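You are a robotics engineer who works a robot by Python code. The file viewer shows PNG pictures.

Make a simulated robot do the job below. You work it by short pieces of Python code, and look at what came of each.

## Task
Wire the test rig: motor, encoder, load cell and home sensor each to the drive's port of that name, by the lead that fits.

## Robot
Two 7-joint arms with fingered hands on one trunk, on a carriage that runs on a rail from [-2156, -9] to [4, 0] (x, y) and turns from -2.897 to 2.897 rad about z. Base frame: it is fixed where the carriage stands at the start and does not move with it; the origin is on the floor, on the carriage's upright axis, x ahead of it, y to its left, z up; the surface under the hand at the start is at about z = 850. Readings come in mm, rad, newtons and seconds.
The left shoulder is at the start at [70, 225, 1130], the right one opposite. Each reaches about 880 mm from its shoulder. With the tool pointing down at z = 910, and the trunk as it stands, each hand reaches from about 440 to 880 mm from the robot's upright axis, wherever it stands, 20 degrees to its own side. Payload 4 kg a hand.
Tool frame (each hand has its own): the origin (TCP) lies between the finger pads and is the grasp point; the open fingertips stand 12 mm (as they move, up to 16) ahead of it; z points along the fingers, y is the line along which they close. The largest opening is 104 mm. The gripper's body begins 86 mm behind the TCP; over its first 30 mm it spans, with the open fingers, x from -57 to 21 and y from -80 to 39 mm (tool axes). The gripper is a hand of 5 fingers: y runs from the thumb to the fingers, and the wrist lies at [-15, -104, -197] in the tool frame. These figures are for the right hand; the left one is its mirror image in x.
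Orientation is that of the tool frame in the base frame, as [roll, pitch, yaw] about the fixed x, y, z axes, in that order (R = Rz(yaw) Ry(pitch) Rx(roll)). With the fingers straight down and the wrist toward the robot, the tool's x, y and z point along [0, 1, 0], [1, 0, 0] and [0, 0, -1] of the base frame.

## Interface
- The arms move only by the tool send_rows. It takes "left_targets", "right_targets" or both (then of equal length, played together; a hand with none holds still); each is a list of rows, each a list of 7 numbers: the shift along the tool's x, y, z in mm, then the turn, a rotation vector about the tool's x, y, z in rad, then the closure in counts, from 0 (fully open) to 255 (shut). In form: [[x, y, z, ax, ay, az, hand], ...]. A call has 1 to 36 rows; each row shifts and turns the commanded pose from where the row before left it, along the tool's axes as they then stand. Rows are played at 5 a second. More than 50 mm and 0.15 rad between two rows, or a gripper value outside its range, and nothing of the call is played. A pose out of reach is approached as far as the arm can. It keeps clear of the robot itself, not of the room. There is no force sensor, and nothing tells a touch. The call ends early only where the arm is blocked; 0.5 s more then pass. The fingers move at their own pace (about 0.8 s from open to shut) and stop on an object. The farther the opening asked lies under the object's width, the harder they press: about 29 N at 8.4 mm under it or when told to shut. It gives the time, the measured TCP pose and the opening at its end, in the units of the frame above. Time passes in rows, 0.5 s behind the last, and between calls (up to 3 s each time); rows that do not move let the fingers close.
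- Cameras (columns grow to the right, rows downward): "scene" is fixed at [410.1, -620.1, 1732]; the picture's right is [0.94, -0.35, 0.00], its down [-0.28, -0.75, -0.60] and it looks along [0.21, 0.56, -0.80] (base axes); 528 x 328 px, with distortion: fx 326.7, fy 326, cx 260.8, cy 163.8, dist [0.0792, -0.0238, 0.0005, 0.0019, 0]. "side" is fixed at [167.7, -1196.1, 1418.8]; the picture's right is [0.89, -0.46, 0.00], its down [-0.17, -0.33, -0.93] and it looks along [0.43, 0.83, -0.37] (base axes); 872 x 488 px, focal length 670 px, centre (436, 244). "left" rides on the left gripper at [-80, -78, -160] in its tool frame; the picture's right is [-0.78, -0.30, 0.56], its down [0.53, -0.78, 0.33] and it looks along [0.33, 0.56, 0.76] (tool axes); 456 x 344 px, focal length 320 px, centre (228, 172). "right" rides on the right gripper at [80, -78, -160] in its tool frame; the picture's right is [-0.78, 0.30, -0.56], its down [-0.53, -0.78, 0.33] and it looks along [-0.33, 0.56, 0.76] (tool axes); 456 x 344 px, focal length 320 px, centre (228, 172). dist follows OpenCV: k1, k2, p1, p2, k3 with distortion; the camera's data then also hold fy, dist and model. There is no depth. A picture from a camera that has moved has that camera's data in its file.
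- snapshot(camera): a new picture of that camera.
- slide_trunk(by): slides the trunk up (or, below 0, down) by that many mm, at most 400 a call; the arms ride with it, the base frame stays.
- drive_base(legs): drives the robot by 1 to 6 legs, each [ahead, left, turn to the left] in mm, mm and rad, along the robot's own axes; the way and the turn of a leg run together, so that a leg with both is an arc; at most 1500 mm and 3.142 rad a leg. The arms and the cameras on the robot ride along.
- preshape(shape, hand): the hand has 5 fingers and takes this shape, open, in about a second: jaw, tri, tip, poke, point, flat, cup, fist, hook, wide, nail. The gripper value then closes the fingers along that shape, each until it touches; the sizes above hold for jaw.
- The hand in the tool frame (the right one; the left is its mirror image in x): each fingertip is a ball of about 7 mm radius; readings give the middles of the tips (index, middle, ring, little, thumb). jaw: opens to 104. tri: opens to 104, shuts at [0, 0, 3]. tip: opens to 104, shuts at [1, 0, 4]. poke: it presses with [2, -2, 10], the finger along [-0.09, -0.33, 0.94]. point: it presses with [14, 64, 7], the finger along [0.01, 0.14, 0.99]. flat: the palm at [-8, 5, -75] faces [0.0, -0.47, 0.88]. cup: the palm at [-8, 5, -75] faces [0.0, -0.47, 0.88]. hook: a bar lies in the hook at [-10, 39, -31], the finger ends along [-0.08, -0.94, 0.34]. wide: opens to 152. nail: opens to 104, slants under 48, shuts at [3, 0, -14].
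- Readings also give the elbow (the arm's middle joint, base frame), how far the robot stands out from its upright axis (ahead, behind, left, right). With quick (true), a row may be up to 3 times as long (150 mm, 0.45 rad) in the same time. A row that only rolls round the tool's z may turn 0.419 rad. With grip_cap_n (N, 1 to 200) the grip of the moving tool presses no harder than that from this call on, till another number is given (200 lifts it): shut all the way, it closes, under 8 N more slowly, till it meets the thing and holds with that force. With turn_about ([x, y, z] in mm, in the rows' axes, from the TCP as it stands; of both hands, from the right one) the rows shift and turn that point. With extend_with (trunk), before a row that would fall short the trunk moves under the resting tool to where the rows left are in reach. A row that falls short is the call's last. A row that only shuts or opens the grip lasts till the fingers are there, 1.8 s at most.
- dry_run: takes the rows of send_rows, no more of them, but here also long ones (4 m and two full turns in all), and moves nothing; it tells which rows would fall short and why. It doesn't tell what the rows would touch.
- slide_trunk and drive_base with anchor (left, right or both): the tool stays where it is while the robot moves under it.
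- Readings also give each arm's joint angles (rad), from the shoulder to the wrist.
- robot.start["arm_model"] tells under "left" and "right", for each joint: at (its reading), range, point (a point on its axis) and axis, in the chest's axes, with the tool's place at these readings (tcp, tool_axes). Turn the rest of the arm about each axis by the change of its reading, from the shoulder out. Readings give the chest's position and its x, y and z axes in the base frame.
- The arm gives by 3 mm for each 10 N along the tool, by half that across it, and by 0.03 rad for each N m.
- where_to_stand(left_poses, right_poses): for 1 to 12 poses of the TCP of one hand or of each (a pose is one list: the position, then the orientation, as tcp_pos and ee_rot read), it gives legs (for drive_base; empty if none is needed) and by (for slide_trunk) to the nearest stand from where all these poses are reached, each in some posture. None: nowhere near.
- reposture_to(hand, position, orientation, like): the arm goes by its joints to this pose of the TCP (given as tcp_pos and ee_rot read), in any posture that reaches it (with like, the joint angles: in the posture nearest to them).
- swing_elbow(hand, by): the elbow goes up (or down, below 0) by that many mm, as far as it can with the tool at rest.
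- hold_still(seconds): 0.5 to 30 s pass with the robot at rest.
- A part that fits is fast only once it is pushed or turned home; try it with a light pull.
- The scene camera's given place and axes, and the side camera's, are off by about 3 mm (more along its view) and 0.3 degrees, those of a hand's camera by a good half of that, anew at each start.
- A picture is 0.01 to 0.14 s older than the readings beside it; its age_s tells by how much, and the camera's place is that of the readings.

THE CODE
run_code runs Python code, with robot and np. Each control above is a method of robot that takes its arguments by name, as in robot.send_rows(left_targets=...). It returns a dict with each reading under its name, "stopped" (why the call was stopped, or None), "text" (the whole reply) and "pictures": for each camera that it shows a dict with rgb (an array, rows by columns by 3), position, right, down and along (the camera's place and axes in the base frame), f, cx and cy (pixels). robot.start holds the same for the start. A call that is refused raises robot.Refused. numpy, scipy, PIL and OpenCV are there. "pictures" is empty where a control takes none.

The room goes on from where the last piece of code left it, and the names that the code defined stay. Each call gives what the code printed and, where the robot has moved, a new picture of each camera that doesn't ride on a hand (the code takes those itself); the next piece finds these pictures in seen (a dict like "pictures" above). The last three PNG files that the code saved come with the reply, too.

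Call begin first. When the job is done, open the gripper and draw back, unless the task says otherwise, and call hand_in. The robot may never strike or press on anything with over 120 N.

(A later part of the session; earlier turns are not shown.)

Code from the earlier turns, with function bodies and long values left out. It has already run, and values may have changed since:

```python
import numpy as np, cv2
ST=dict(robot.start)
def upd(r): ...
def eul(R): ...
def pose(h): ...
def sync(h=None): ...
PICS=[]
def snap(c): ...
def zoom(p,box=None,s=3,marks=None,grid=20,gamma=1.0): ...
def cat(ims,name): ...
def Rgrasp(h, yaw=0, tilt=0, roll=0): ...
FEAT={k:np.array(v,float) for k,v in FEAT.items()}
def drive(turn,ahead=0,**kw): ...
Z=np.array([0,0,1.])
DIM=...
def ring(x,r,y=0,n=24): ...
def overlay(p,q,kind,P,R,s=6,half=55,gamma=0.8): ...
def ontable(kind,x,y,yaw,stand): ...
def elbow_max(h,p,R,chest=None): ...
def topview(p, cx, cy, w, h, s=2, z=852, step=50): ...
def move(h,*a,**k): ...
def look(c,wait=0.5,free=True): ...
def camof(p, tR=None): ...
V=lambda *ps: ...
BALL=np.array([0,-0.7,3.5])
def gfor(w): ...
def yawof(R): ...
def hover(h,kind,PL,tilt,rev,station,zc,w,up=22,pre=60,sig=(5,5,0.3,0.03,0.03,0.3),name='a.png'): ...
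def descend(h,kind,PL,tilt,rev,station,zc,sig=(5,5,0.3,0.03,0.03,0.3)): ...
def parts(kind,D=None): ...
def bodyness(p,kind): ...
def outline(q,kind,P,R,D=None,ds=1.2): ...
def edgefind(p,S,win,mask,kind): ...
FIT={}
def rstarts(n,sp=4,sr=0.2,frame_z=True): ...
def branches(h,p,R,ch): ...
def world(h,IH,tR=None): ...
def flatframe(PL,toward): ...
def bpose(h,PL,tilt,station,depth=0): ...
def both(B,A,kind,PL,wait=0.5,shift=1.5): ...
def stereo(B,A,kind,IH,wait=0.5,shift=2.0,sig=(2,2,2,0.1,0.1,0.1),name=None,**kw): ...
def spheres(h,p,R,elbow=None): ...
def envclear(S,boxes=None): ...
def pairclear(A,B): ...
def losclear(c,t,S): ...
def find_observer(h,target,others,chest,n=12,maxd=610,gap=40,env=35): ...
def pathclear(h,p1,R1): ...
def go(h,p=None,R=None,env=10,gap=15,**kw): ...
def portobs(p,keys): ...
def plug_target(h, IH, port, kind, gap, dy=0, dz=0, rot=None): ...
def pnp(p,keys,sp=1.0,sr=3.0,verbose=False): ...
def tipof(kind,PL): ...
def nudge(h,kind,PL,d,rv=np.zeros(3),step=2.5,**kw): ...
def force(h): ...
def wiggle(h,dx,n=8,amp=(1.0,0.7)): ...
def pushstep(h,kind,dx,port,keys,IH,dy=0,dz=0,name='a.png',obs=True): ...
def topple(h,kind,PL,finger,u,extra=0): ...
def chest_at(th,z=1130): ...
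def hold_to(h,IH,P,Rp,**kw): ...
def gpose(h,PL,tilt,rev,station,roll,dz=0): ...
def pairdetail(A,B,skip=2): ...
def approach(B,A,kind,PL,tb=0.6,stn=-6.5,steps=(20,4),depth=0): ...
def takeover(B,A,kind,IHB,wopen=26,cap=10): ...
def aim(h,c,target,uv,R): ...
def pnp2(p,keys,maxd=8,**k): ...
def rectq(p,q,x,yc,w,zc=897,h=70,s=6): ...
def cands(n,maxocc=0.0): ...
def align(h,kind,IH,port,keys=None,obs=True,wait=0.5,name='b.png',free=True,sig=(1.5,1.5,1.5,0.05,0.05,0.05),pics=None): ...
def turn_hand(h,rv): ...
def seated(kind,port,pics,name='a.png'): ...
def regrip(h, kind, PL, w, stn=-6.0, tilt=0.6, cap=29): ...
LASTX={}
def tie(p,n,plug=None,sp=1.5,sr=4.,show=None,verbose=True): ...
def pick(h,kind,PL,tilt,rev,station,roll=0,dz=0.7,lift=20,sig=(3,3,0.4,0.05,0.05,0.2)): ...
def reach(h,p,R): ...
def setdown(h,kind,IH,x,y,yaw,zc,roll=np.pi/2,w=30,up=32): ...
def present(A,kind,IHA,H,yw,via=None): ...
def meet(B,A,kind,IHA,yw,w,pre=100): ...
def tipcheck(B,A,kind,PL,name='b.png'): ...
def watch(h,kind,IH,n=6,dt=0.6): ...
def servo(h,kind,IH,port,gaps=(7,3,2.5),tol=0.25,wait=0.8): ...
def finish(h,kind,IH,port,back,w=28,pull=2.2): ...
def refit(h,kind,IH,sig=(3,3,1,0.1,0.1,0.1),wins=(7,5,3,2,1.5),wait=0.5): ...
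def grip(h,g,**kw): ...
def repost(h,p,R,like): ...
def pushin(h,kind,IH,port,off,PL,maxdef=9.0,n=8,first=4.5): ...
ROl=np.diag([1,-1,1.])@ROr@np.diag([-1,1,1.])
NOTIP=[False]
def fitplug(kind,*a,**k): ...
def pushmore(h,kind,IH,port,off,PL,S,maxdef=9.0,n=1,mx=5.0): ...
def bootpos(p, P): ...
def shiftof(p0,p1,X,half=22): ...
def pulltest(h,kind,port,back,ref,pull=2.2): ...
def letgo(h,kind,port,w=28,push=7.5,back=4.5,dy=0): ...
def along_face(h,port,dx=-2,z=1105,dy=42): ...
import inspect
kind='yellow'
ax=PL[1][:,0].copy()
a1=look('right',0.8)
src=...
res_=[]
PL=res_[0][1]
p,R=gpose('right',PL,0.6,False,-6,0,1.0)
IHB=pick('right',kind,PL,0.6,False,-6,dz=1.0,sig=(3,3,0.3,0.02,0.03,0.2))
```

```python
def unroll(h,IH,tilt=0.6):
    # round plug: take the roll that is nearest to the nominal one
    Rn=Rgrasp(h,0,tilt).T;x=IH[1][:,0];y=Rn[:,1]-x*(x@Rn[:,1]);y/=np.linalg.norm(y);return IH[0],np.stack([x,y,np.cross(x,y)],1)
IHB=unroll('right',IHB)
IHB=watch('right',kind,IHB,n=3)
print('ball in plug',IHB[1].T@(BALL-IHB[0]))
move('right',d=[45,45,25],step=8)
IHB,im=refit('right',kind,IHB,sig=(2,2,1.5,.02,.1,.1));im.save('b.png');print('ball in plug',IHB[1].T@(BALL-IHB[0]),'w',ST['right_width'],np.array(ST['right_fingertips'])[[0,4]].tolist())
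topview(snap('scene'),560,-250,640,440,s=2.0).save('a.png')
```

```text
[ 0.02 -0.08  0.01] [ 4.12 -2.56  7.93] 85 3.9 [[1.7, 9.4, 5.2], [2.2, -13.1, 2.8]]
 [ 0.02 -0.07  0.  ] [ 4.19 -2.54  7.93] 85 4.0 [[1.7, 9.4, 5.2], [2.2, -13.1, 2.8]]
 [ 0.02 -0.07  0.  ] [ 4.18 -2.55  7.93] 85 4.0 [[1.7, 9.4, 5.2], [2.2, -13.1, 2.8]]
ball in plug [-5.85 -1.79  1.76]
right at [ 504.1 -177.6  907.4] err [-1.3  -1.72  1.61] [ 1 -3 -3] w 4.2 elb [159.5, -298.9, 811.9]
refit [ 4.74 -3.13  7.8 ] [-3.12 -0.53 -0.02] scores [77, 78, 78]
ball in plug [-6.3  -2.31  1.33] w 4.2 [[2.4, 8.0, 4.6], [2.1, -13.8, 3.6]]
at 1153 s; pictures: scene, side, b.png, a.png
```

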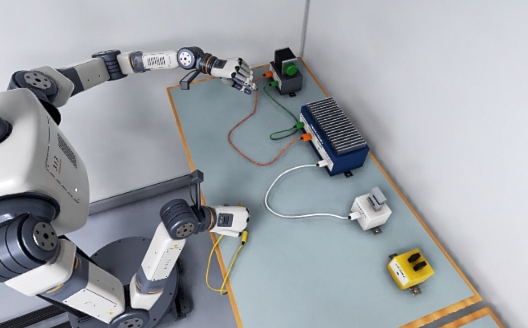

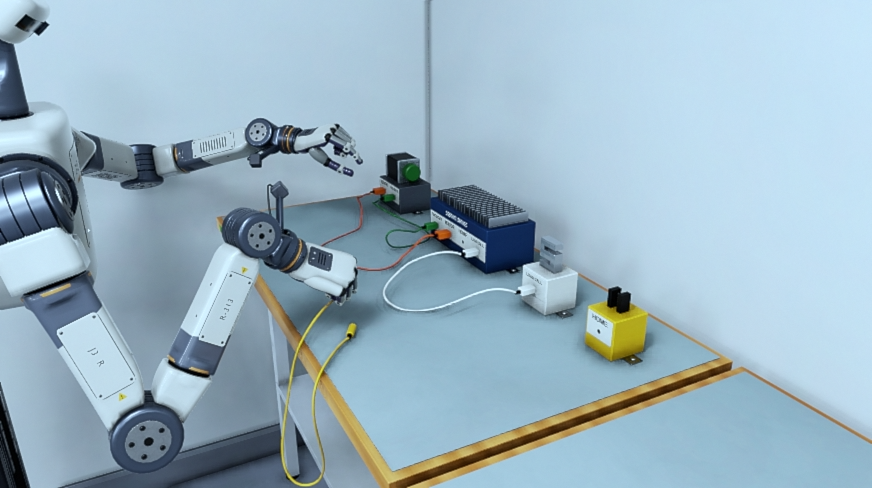

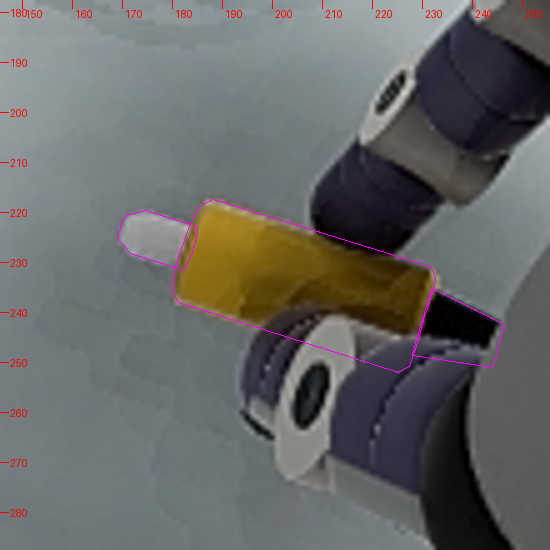

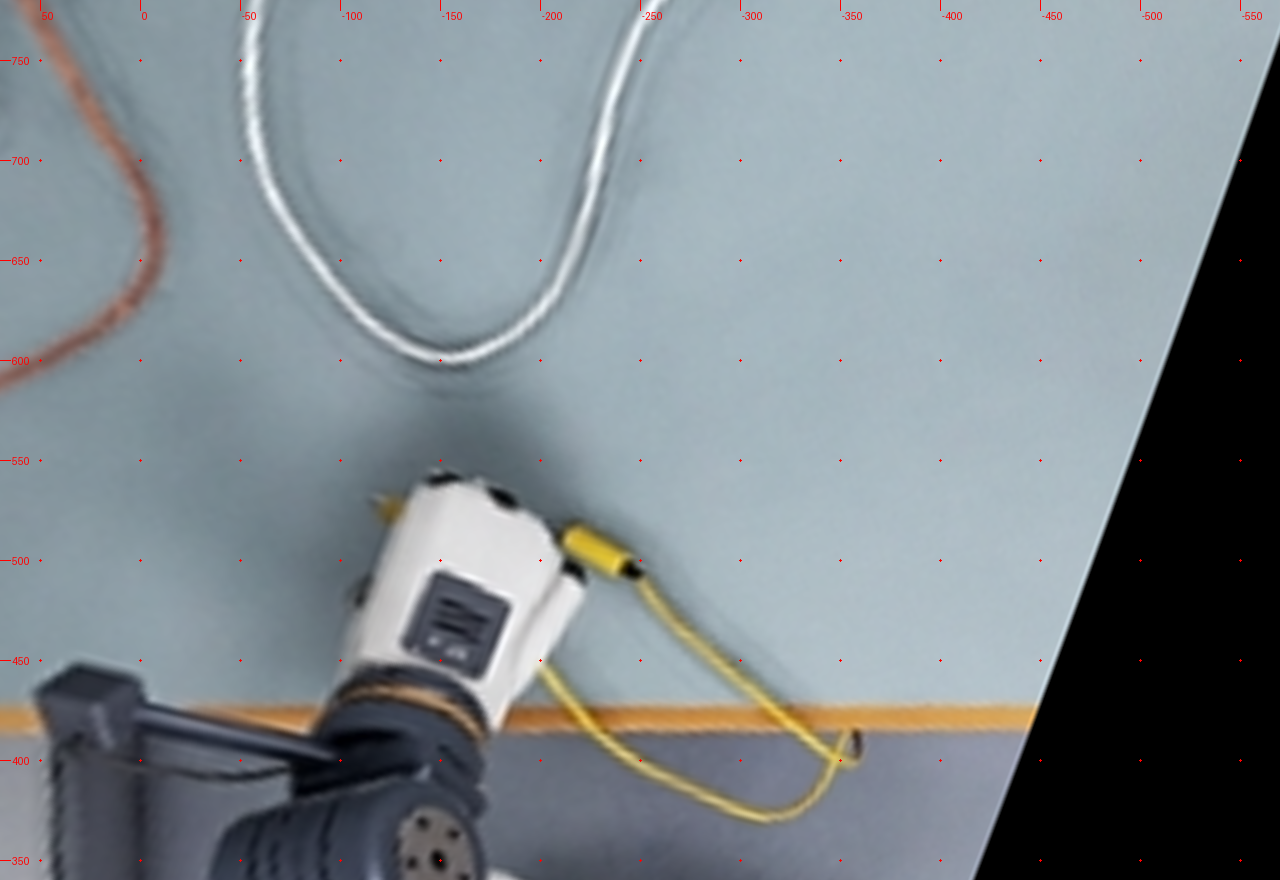

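```python
go('right',(570,-140,960),Rgrasp('right',0.8,0.6),step=10);print(np.round(ST['right_joint angles'],2))
go('right',(630,-110,975),Rgrasp('right',0.5,0.6),step=10);print(np.round(ST['right_joint angles'],2))
IHB,im=refit('right',kind,IHB,sig=(2,2,1.5,.02,.1,.1));im.save('b.png');print('ball in plug',IHB[1].T@(BALL-IHB[0]),'w',ST['right_width'],np.array(ST['right_fingertips'])[[0,4]].tolist())
topview(snap('scene'),560,-250,640,440,s=2.0).save('a.png')
```

```text
right at [ 571.4 -139.4  960. ] err [1.4 0.6 0. ] [3 1 7] w 4.3 elb [263.4, -296.0, 865.3]
[ 0.59  0.22 -0.4   2.14  0.02 -1.85  1.37]
right at [ 630.  -108.6  976. ] err [0.  1.4 1. ] [ 0 -6  0] w 4.6 elb [326.6, -259.2, 911.9]
[ 0.82  0.13 -0.61  1.84 -0.16 -1.95  1.69]
refit [ 4.45 -3.23  7.76] [-3.12 -0.53  0.02] scores [87, 89, 89]
ball in plug [-5.96 -2.57  1.5 ] w 4.6 [[0.5, 7.9, 3.6], [2.1, -13.8, 3.6]]
at 1159 s; pictures: scene, side, b.png, a.png
```

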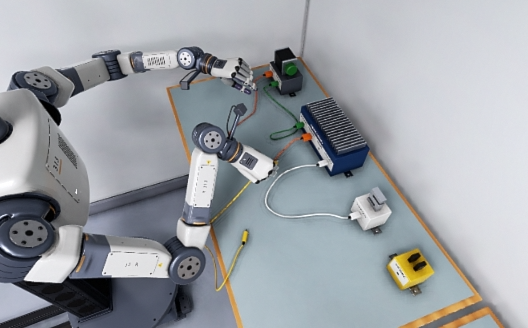

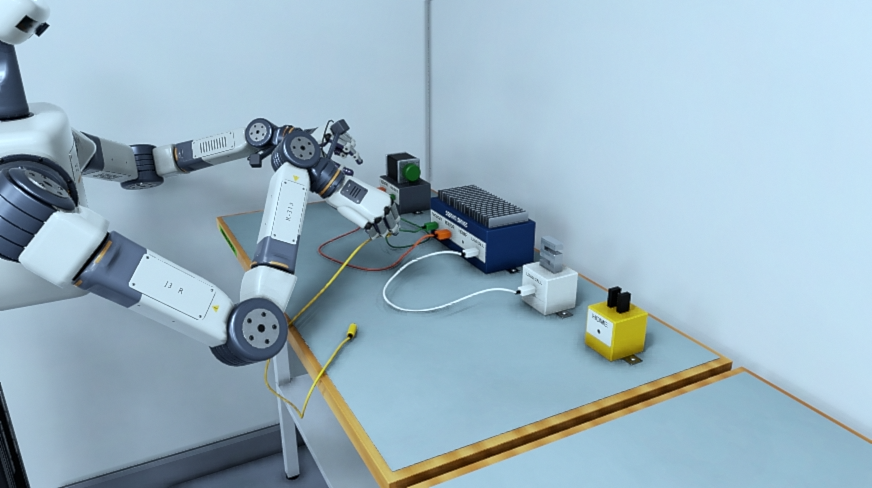

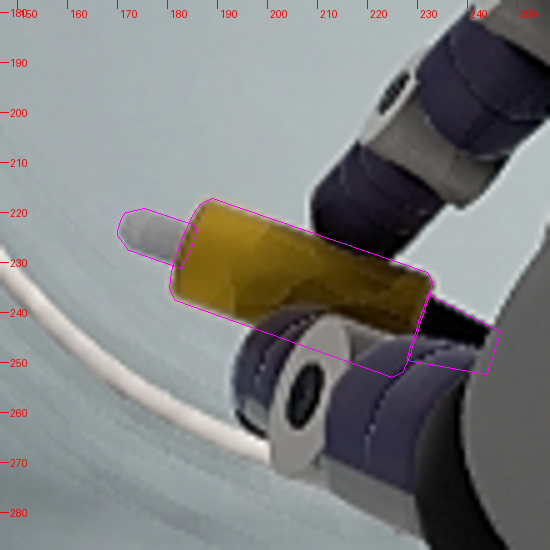

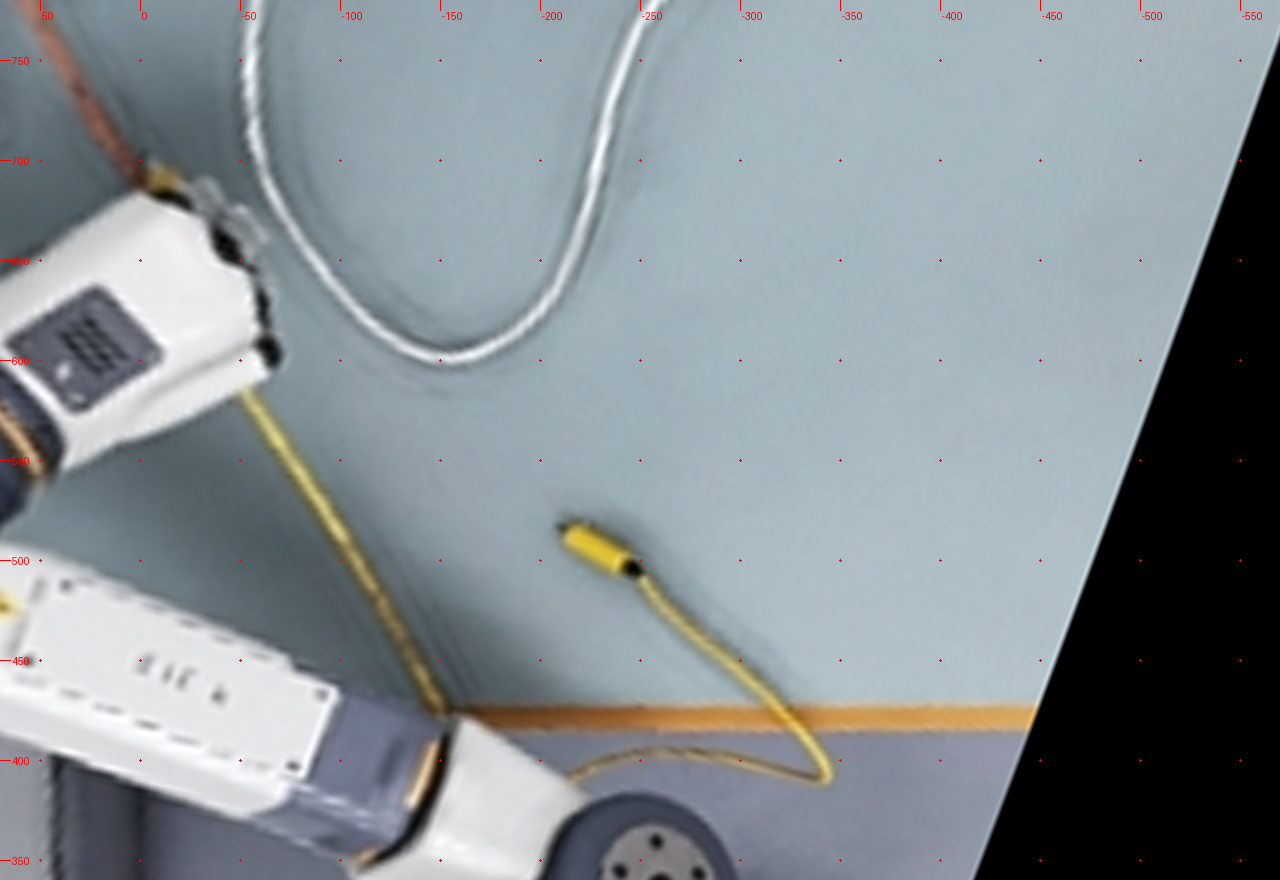

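```python
port='d_home'
IHB=unroll('right',IHB)
pI,RI=plug_target('right',IHB,FEAT[port],kind,22);print(pI,eul(RI))
pE,_=plug_target('right',IHB,FEAT[port],kind,-20)
cam=(592,FEAT[port][1]+247,960)
pO,RO2=aim('left',cam,FEAT[port],(361,130),ROl);print(pO,eul(RO2))
S_=spheres('left',pO,RO2);print(envclear(S_),pairclear(S_,spheres('right',pI,RI)),pairclear(S_,spheres('right',pE,RI)))
for th in (0.25,0.33):
    print('th',th,elbow_max('left',pO,RO2,chest_at(th)),elbow_max('right',pE,RI,chest_at(th)));branches('right',pE,RI,chest_at(th))
print(pose('left')[0],ST['left_elbow'])
```

```text
[776.04 -39.01 894.26] [ 3.14 -0.53  0.01]
[775.45 148.84 938.33] [ 2.28 -0.28  0.76]
40.56120012136552 45.59635218120579 29.660938352565722
th 0.25 (np.float64(367.7086499890121), np.float64(632.5453026580668)) (np.float64(6.387487167523801), np.float64(642.6727093402532))
    1 (0.22, array([ 1.18, -0.08, -0.36,  0.59,  2.64,  1.63, -0.99]), array([ 424.55,  -88.87, 1018.65]))
    1 (0.14, array([ 1.37,  0.1 , -1.27,  0.6 , -2.72,  1.64, -0.71]), array([ 450.48, -132.29, 1067.52]))
    1 (0.41, array([ 1.62,  0.06, -2.16,  0.6 , -1.86,  1.44, -0.54]), array([ 453.92, -121.38, 1134.32]))
    1 (0.1, array([ 1.68, -0.  , -2.47,  0.6 , -1.56,  1.35, -0.52]), array([ 448.92, -105.34, 1152.54]))
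    -1 (0.05, array([ 1.21, -0.35,  0.6 ,  0.6 , -1.44, -1.39,  1.99]), array([ 396.07,  -22.49, 1032.38]))
    -1 (0.34, array([ 1.26,  0.03, -0.83,  0.6 , -0.02, -1.67,  2.3 ]), array([ 439.99, -117.28, 1038.39]))
    -1 (0.43, array([ 1.56,  0.09, -1.93,  0.59,  1.06, -1.51,  2.58]), array([ 455.56, -129.36, 1118.31]))
th 0.33 (np.float64(330.14712808743474), np.float64(650.8158729310818)) (np.float64(40.40710958288382), np.float64(624.2367362825674))
    1 (0.19, array([ 1.08, -0.21,  0.26,  0.79,  2.04,  1.54, -1.21]), array([405.21, -31.65, 989.83]))
    1 (0.13, array([ 1.1 , -0.27,  0.43,  0.79,  1.88,  1.47, -1.24]), array([399.02, -15.71, 997.32]))
    1 (0.11, array([ 1.11, -0.29,  0.48,  0.79,  1.83,  1.45, -1.24]), array([ 397.15,  -10.66, 1000.45]))
    1 (0.13, array([ 1.33,  0.27, -1.23,  0.79, -2.73,  1.73, -0.68]), array([ 468.95, -154.33, 1056.26]))
    1 (0.06, array([ 1.76, -0.34,  2.51,  0.79, -0.15,  0.95, -0.78]), array([ 411.12,    8.63, 1175.32]))
    -1 (0.18, array([ 1.09, -0.22,  0.3 ,  0.79, -1.14, -1.52,  1.92]), array([403.64, -27.69, 991.39]))
    -1 (0.14, array([ 1.1 , -0.26,  0.4 ,  0.79, -1.23, -1.48,  1.91]), array([400.02, -18.36, 995.85]))
    -1 (0.13, array([ 1.11, -0.27,  0.45,  0.79, -1.27, -1.47,  1.9 ]), array([398.39, -14.01, 998.34]))
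[ 662.7  163.6 1029.9] [249.4, 483.4, 1002.6]
at 1159 s; pictures: none, as the robot has not moved
```

```python
go('right',(660,-80,975),Rgrasp('right',0.25,0.58),step=10)
drive(0.31,anchor='both')
print(np.round(ST['right_joint angles'],2),np.round(ST['left_joint angles'],2))
IHB,im=refit('right',kind,IHB,sig=(2,2,1.5,.02,.1,.1));IHB=unroll('right',IHB);print('ball in plug',IHB[1].T@(BALL-IHB[0]),'w',ST['right_width'])
pI,RI=plug_target('right',IHB,FEAT[port],kind,22)
go('right',pI+[-35,0,45],RI,step=10);print(np.round(ST['right_joint angles'],2))
go('right',pI,RI,step=6,env=5);print(np.round(ST['right_joint angles'],2))
cam=(582,FEAT[port][1]+240,958)
pO,RO2=aim('left',cam,FEAT[port],(361,130),ROl);print(pO)
go('left',pO+[-15,15,35],RO2,step=15);go('left',pO,RO2,step=8)
LASTX.clear();IHB,off,rv,PL=align('right',kind,IHB,port,sig=(1.5,1.5,1.5,0.002,0.05,0.05))
cat([zoom(PICS[-2],s=2),zoom(PICS[-1],s=2)],'a.png')
```

```text
right at [660.3 -79.7 975.3] err [0.3 0.3 0.3] [-3  3 -1] w 4.6 elb [344.3, -192.9, 934.4]
base [-2.3, -1.6, 0.285] chest [0.8, 0.4, 1132.6] L [664.0, 157.5, 1029.3] [233.0, 435.5, 983.4] R [659.2, -86.3, 975.3] [348.2, -114.5, 882.7]
[ 0.68 -0.03 -0.18  1.85 -0.74 -2.01  1.48] [ 1.03  0.42 -0.85  1.45  1.74 -0.53 -0.98]
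refit [ 4.48 -3.32  7.73] [ 3.13 -0.54  0.01] scores [88, 87, 88]
ball in plug [-5.99 -2.69  1.32] w 4.6
right at [739.6 -38.1 938.2] err [-1.37  0.98 -0.94] [1 0 6] w 2.7 elb [398.0, -104.0, 943.3]
[ 0.93 -0.02 -0.32  1.25 -0.62 -1.97  1.94]
Traceback (most recent call last):
  File "code207", line 7, in <module>
    go('right',pI,RI,step=6,env=5);print(np.round(ST['right_joint angles'],2))
    ~~^^^^^^^^^^^^^^^^^^^^^^^^^^^^
  File "code59", line 11, in go
    if e.min()<min(env,e[0]-1) or c.min()<min(gap,c[0]-1): raise Abort('clearance env %s pair %s'%(e.round(),c.round()))
                                                           ^^^^^^^^^^^^^^^^^^^^^^^^^^^^^^^^^^^^^^^^^^^^^^^^^^^^^^^^^^^^^
Abort: clearance env [76. 72. 69. 66. 63. 60. 57. 54. 50. 47. 44. 41. 38. 35. 32.] pair [21. 19. 18. 17. 16. 15. 15. 14. 14. 14. 13. 12. 12. 11. 11.]
at 1167 s; pictures: scene, side
```

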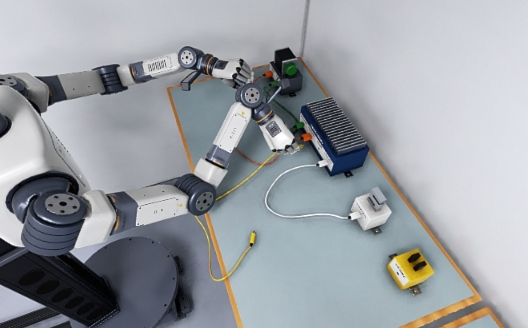

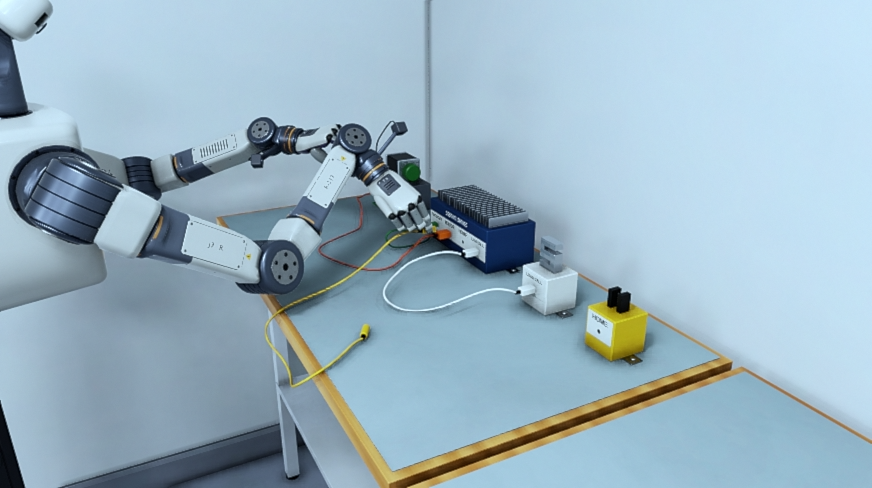

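```python
cam=(582,FEAT[port][1]+240,958)
pO,RO2=aim('left',cam,FEAT[port],(361,130),ROl);print(pO)
go('left',(700,205,1005),RO2,step=12)
go('left',pO+[-10,30,25],RO2,step=12)
IHB,im=refit('right',kind,IHB,sig=(2,2,1.5,.02,.1,.1));IHB=unroll('right',IHB);print('ball in plug',IHB[1].T@(BALL-IHB[0]),'w',ST['right_width'],np.array(ST['right_fingertips'])[[0,4]].tolist())
pI,RI=plug_target('right',IHB,FEAT[port],kind,22)
go('right',pI,RI,step=6,env=5);print(np.round(ST['right_joint angles'],2))
go('left',pO,RO2,step=8)
LASTX.clear();IHB,off,rv,PL=align('right',kind,IHB,port,sig=(1.5,1.5,1.5,0.002,0.05,0.05))
cat([zoom(PICS[-2],s=2),zoom(PICS[-1],s=2)],'a.png')
```

```text
[767.65 148.06 938.02]
left at [ 698.3  204.4 1005.1] err [-1.7 -0.6  0.1] [-4  4 -6] w 23.7 elb [241.6, 418.7, 969.8]
left at [759.3 179.2 961.8] err [ 1.65  1.14 -1.22] [5 0 4] w 23.7 elb [282.8, 351.5, 981.7]
refit [ 4.35 -3.07  7.44] [ 3.13 -0.55 -0.02] scores [78, 78, 80]
ball in plug [-5.8  -2.27  1.11] w 3.2 [[0.7, 9.1, 5.4], [0.6, -13.5, 3.7]]
right at [778.8 -39.7 895.6] err [ 2.67 -1.1   1.68] [-4 -2  2] w 3.1 elb [408.9, -99.8, 958.2]
[ 0.99 -0.02 -0.35  0.99 -0.56 -1.83  2.1 ]
left at [768.9 147.4 939.7] err [ 1.25 -0.66  1.68] [ 1 -9  2] w 23.7 elb [293.1, 320.5, 978.1]
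 tie 488 right drive [-0.   0.4 -1.3  4.1 -0.1 -4.2] px 5700 rms [0.084, 0.084]
 tie 489 left drive [-1.5  1.7  1.3  0.5  4.5  3.6] px 5638 rms [0.071]
yellow P [785.76 -36.24 888.24] rpy [ 0.    0.02 -0.04] d [ 0.49 -0.91 -1.94 -0.    0.02 -0.04] dil [-0.3  0.1 -0.1  0.7 -0.  -0.2] sh [ 0.1 -0.1] sd [0.18 0.17 0.29 0.   0.01 0.01] n [97, 72] score 123 {}
TIP-PORT [-20.02  -1.59  -2.07] plug rot mrad [  1.  20. -43.] ball in plug [-6.3  -1.61  2.91]
at 1176 s; pictures: scene, side, b.png, a.png
```

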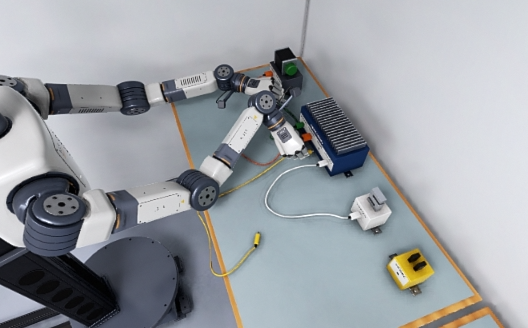

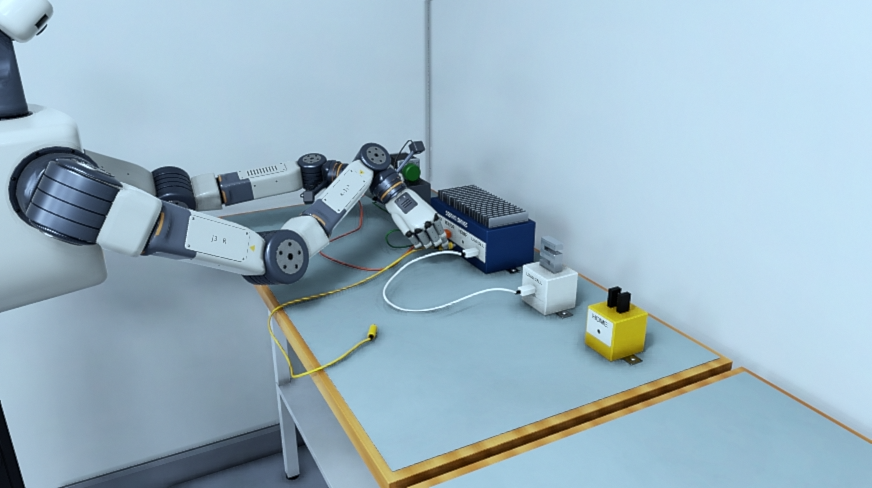

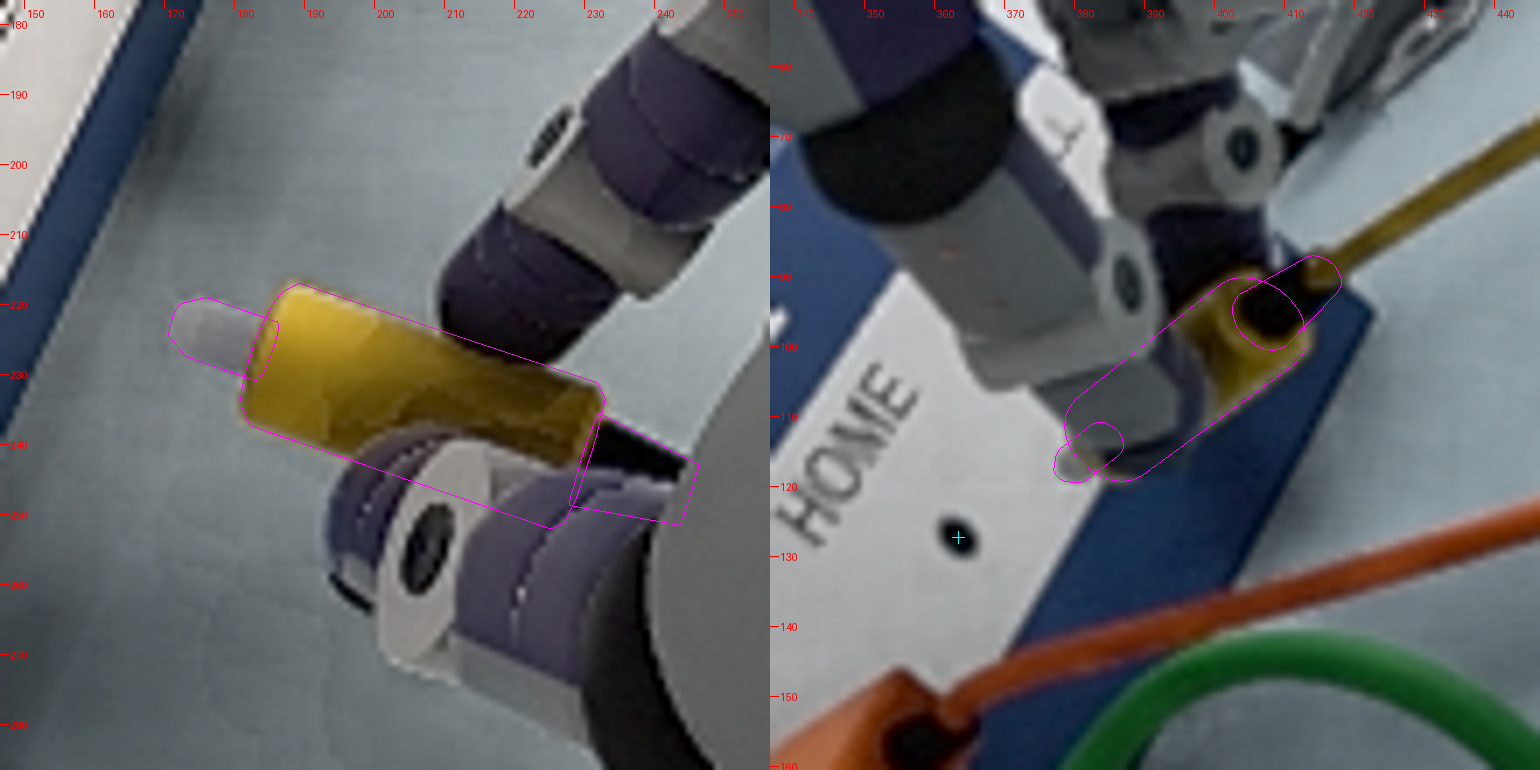

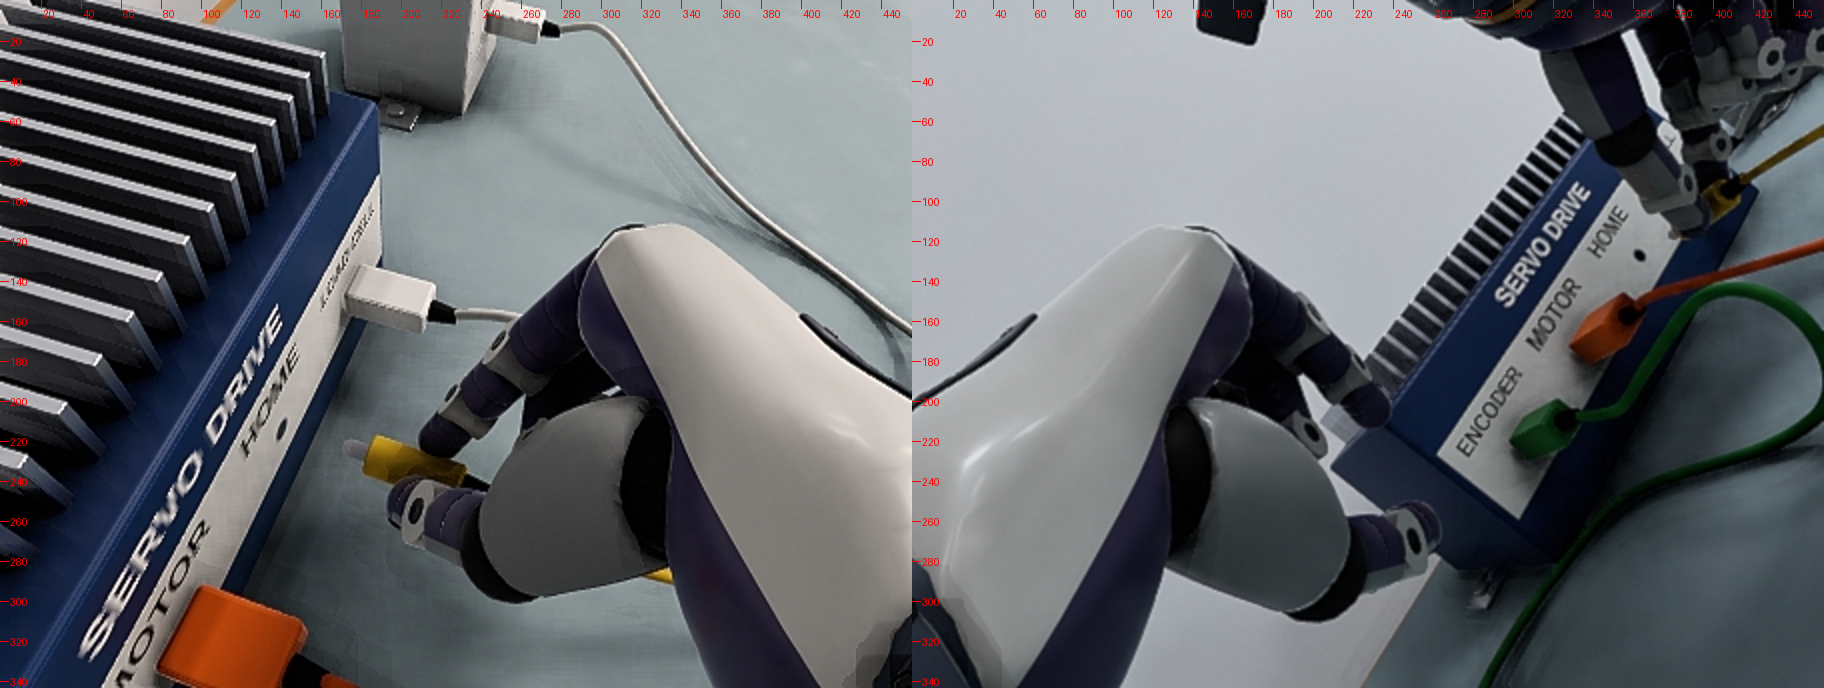

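```python
IHB,off,rv,PL=servo('right',kind,IHB,port,gaps=(11,6,4.5))
print(ST['right_elbow'],np.array(ST['right_fingertips'])[[0,4]].tolist(),ST['right_width'])
```

```text
tie 490 right drive [ 0.2  0.5 -1.4  3.5 -0.2 -4.1] px 5670 rms [0.082, 0.082]
 tie 491 left drive [-1.4  1.6  1.4 -0.   4.4  3.4] px 5676 rms [0.072]
yellow P [785.49 -36.23 887.85] rpy [-0.01  0.03 -0.02] d [-0.27  0.03 -0.34 -0.01  0.01  0.02] dil [-0.2  0.1 -0.1  0.6 -0.  -0.1] sh [ 0.1 -0.1] sd [0.18 0.16 0.27 0.05 0.01 0.01] n [98, 75] score 127 {}
TIP-PORT [-20.29  -1.13  -2.66] plug rot mrad [ -5.  29. -24.] ball in plug [-6.09 -1.53  3.19]
right at [786.9 -40.  896.9] dlag [ 0.02 -1.05 -1.03] [ 7 -2 -7] w 3.2
 tie 492 right drive [-0.2  0.1 -1.1  6.3 -0.9 -7.9] px 5155 rms [0.087, 0.087, 0.087, 0.087, 0.087, 0.087]
 tie 493 left drive [-1.3  1.5  1.4 -0.2  4.1  3.2] px 5360 rms [0.075, 0.075]
yellow P [794.   -35.73 889.6 ] rpy [ 0.    0.02 -0.01] d [ 0.02 -0.01 -0.13 -0.    0.01  0.  ] dil [-0.3  0.1 -0.1  0.6  0.1 -0.1] sh [ 0.1 -0.1] sd [0.18 0.16 0.28 0.05 0.01 0.01] n [99, 70] score 125 {}
TIP-PORT [-11.76  -0.18  -0.62] plug rot mrad [ 4. 17. -5.] ball in plug [-6.14 -1.51  3.26]
right at [791.5 -38.3 897.2] dlag [-0.85  0.73 -0.53] [3 0 1] w 3.2
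 tie 494 right drive [-0.1  0.2 -1.6  3.2 -1.7 -4.9] px 4733 rms [0.092, 0.092, 0.092, 0.092, 0.092, 0.092]
 tie 495 left drive [-1.4  1.3  1.4 -0.3  3.9  3.7] px 5122 rms [0.081, 0.081]
yellow P [799.82 -35.76 889.67] rpy [-0.   -0.    0.01] d [-0.1   0.03  0.13  0.   -0.01  0.  ] dil [-0.3  0.1 -0.1  0.6  0.1 -0.1] sh [ 0.1 -0.1] sd [0.2  0.17 0.3  0.05 0.02 0.01] n [96, 62] score 119 {}
TIP-PORT [-5.93  0.07 -0.09] plug rot mrad [-0. -3.  7.] ball in plug [-6.02 -1.52  3.18]
[408.4, -104.0, 960.9] [[0.7, 9.1, 5.4], [2.1, -12.7, 2.1]] 3.2
at 1181 s; pictures: scene, side, b.png
```

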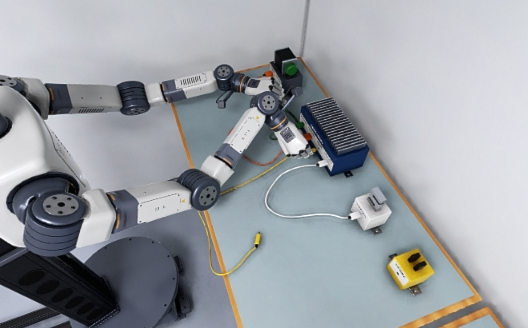

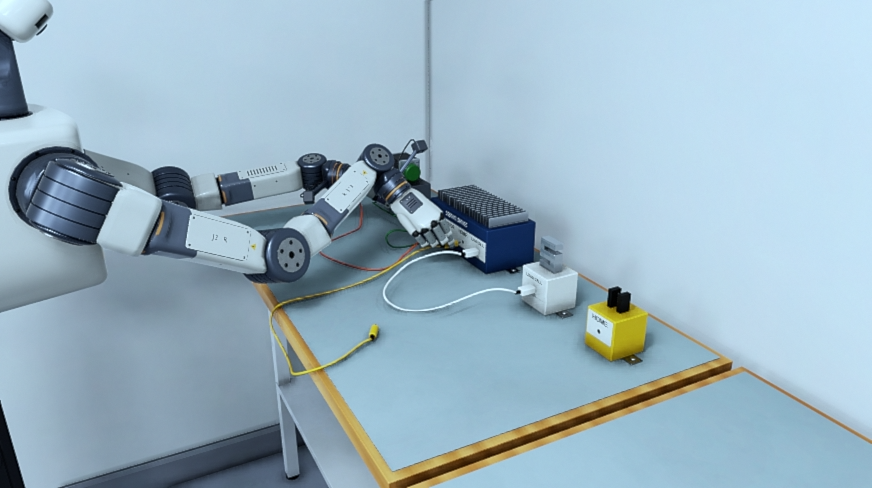

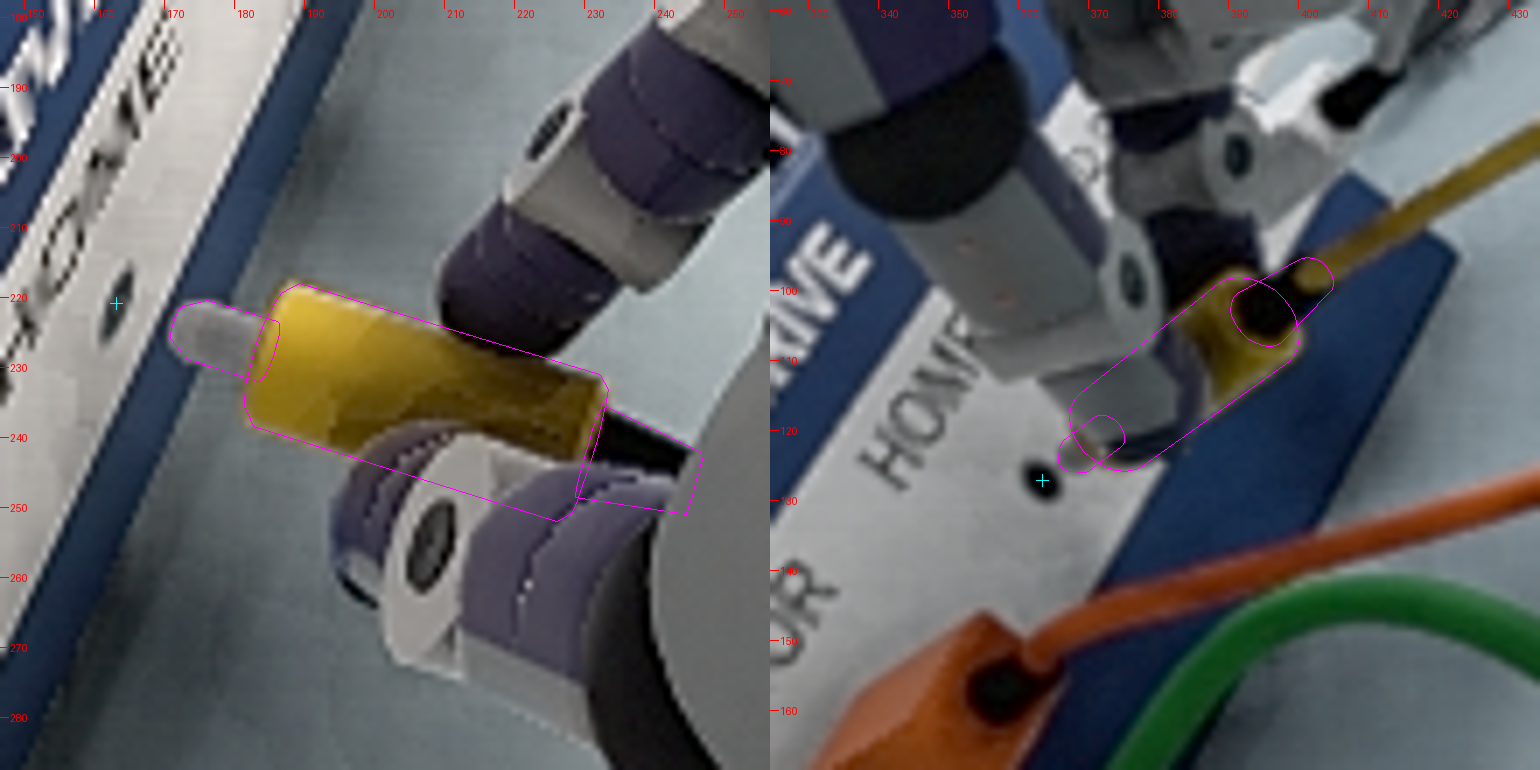

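```python
NOTIP[0]=True
try: IHB,off,PL,cmd,defl=pushin('right',kind,IHB,port,off,PL,n=1,first=5.0)
finally: NOTIP[0]=False
```

```text
right at [795.5 -38.6 897.5] lag [-0.22 -0.33  1.22] [ 2 -5  0] w 3.2
right at [800.5 -38.4 896.5] lag [-1.42 -0.13  0.84] [ 2 -4 -3] w 3.6
 tie 496 right drive [ 0.8 -0.4 -1.2  4.8 -1.2 -4.2] px 3634 rms [0.124, 0.124, 0.124, 0.123, 0.124, 0.124]
 tie 497 left drive [-1.6  1.   1.6 -0.2  2.5  2.7] px 4807 rms [0.096, 0.096, 0.096, 0.096, 0.096, 0.096]
yellow P [808.09 -35.98 889.34] rpy [-0.01  0.01  0.  ] d [-0.82  0.05  0.33 -0.01  0.01 -0.01] dil [-0.2  0.  -0.1  0.6 -0.   0.1] sh [ 0.  -0.1] sd [0.21 0.2  0.36 0.05 0.02 0.01] n [73, 54] score 93 {}
TIP-PORT [ 2.33 -0.29 -0.62] plug rot mrad [-8.  5.  1.] ball in plug [-5.21 -1.62  2.8 ]
== step 0 in 2.33 gap 6.37 deflection 2.7 force [-15.   1.  -6.]
at 1184 s; pictures: scene, side, a.png
```

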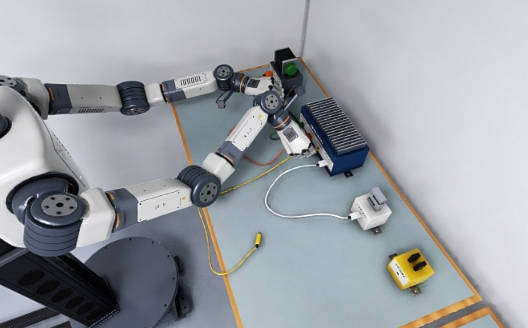

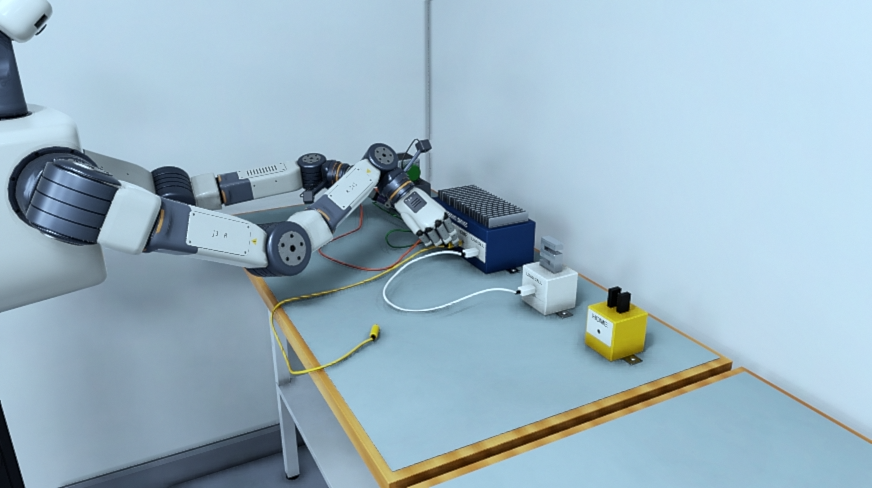

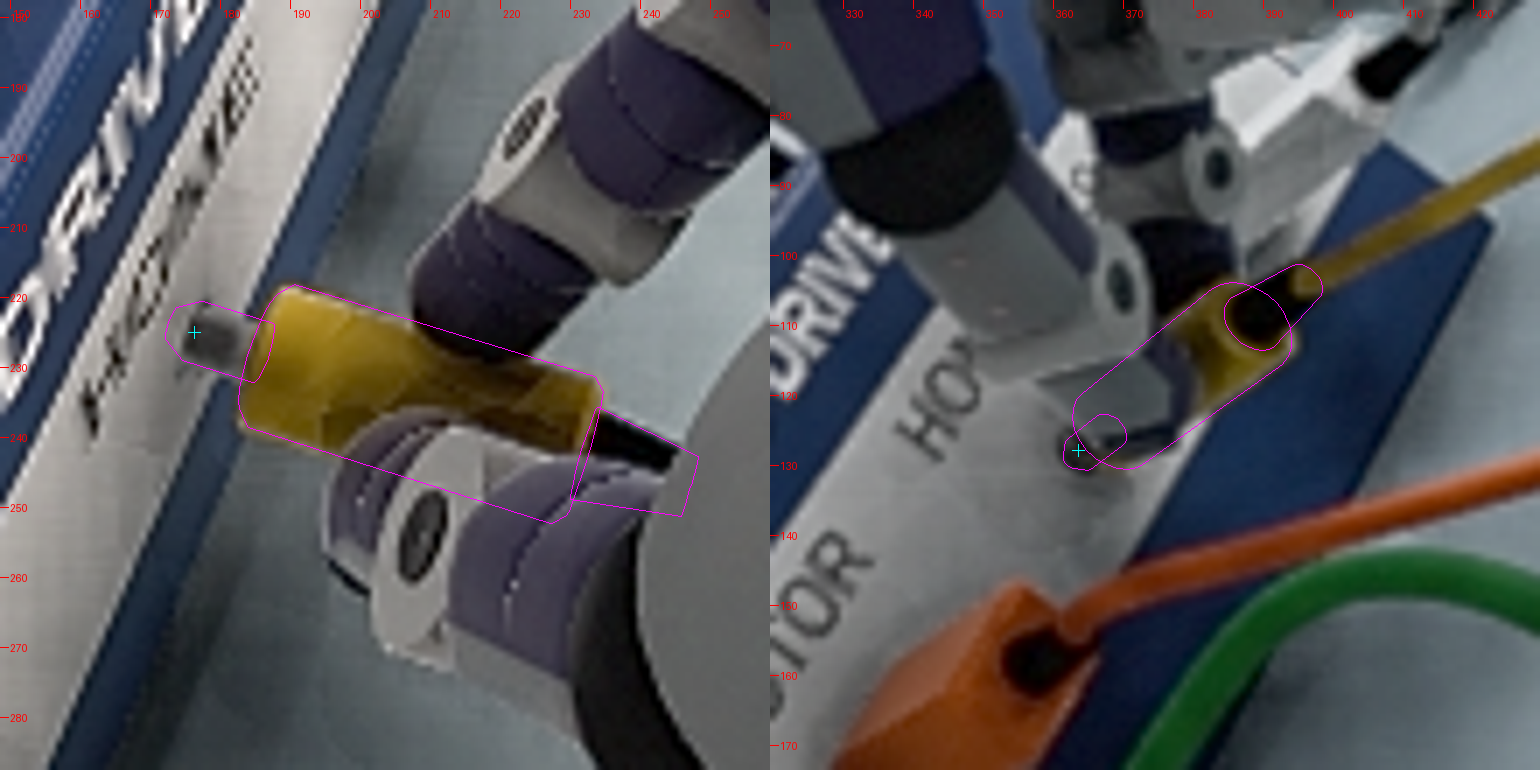

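```python
S=dict(defl=defl,cmd=cmd.copy())
grip('right',255,grip_cap_n=15)
IHB,off,PL=pushmore('right',kind,IHB,port,off,PL,S,mx=3.5,n=2)
print(S)
```

```text
right width 4.3 tips [[0.3, 6.8, 4.7], [-7.8, -2.4, -58.0], [-25.0, -3.8, -64.8], [-37.2, -6.0, -70.3], [1.9, -12.0, 3.0]]
 settled 0.3
right at [806.5 -39.9 896.8] lag [ 1.08 -1.99  1.17] [ 4 -3  0] w 0.3
 tie 498 right drive [-0.1  0.8 -1.   5.7 -5.4 -4.3] px 3051 rms [0.124, 0.124, 0.124, 0.128, 0.131, 0.124]
 tie 499 left drive [-1.   1.2  1.3  0.   3.7  2.4] px 4727 rms [0.104, 0.104, 0.104, 0.104, 0.104, 0.104]
yellow P [816.61 -35.93 888.91] rpy [-0.   -0.02  0.03] d [ 2.47 -0.05 -0.87 -0.   -0.02  0.03] dil [-0.   0.  -0.1 -0.   0.   0.1] sh [0. 0.] sd [0.34 0.31 0.68 0.04 0.03 0.03] n [30, 6] score 21 {}
TIP-PORT [10.84  0.42 -0.43] plug rot mrad [ -3. -20.  29.] ball in plug [-7.64 -1.38  3.83]
== in 10.84 gap -2.14 deflection -2.3 force [  1. -10.  -1.] [[1.8, 2.6, 3.7], [0.1, -5.2, 2.8]]
right at [810.3 -39.8 898.5] lag [ 1.38 -2.33  2.5 ] [ 4 -3  0] w 0.3
 tie 500 right drive [-1.3  0.8 -1.6  4.8 -6.6 -4.5] px 2556 rms [0.124, 0.124, 0.124, 0.124, 0.127, 0.124]
 tie 501 left drive [-1.1  1.2  1.   0.1  2.7  2.4] px 4626 rms [0.102, 0.102, 0.102, 0.102, 0.102, 0.102]
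yellow P [820.49 -35.87 890.19] rpy [-0.   -0.02  0.03] d [ 0.99  0.08  0.12  0.    0.   -0.  ] dil [ 0.1 -0.   0.1  0.  -0.  -0. ] sh [0. 0.] sd [0.33 0.38 0.76 0.04 0.04 0.03] n [26, 3] score 18 {}
TIP-PORT [14.72  0.38  0.86] plug rot mrad [ -4. -21.  25.] ball in plug [-8.64 -1.46  3.73]
== in 14.72 gap -6.02 deflection -2.7 force [  4. -12.   6.] [[1.8, 2.6, 3.7], [0.1, -5.2, 2.8]]
{'defl': np.float64(-2.721298171487774), 'cmd': array([17.93,  0.8 , -0.28])}
at 1193 s; pictures: scene, side, a.png
```

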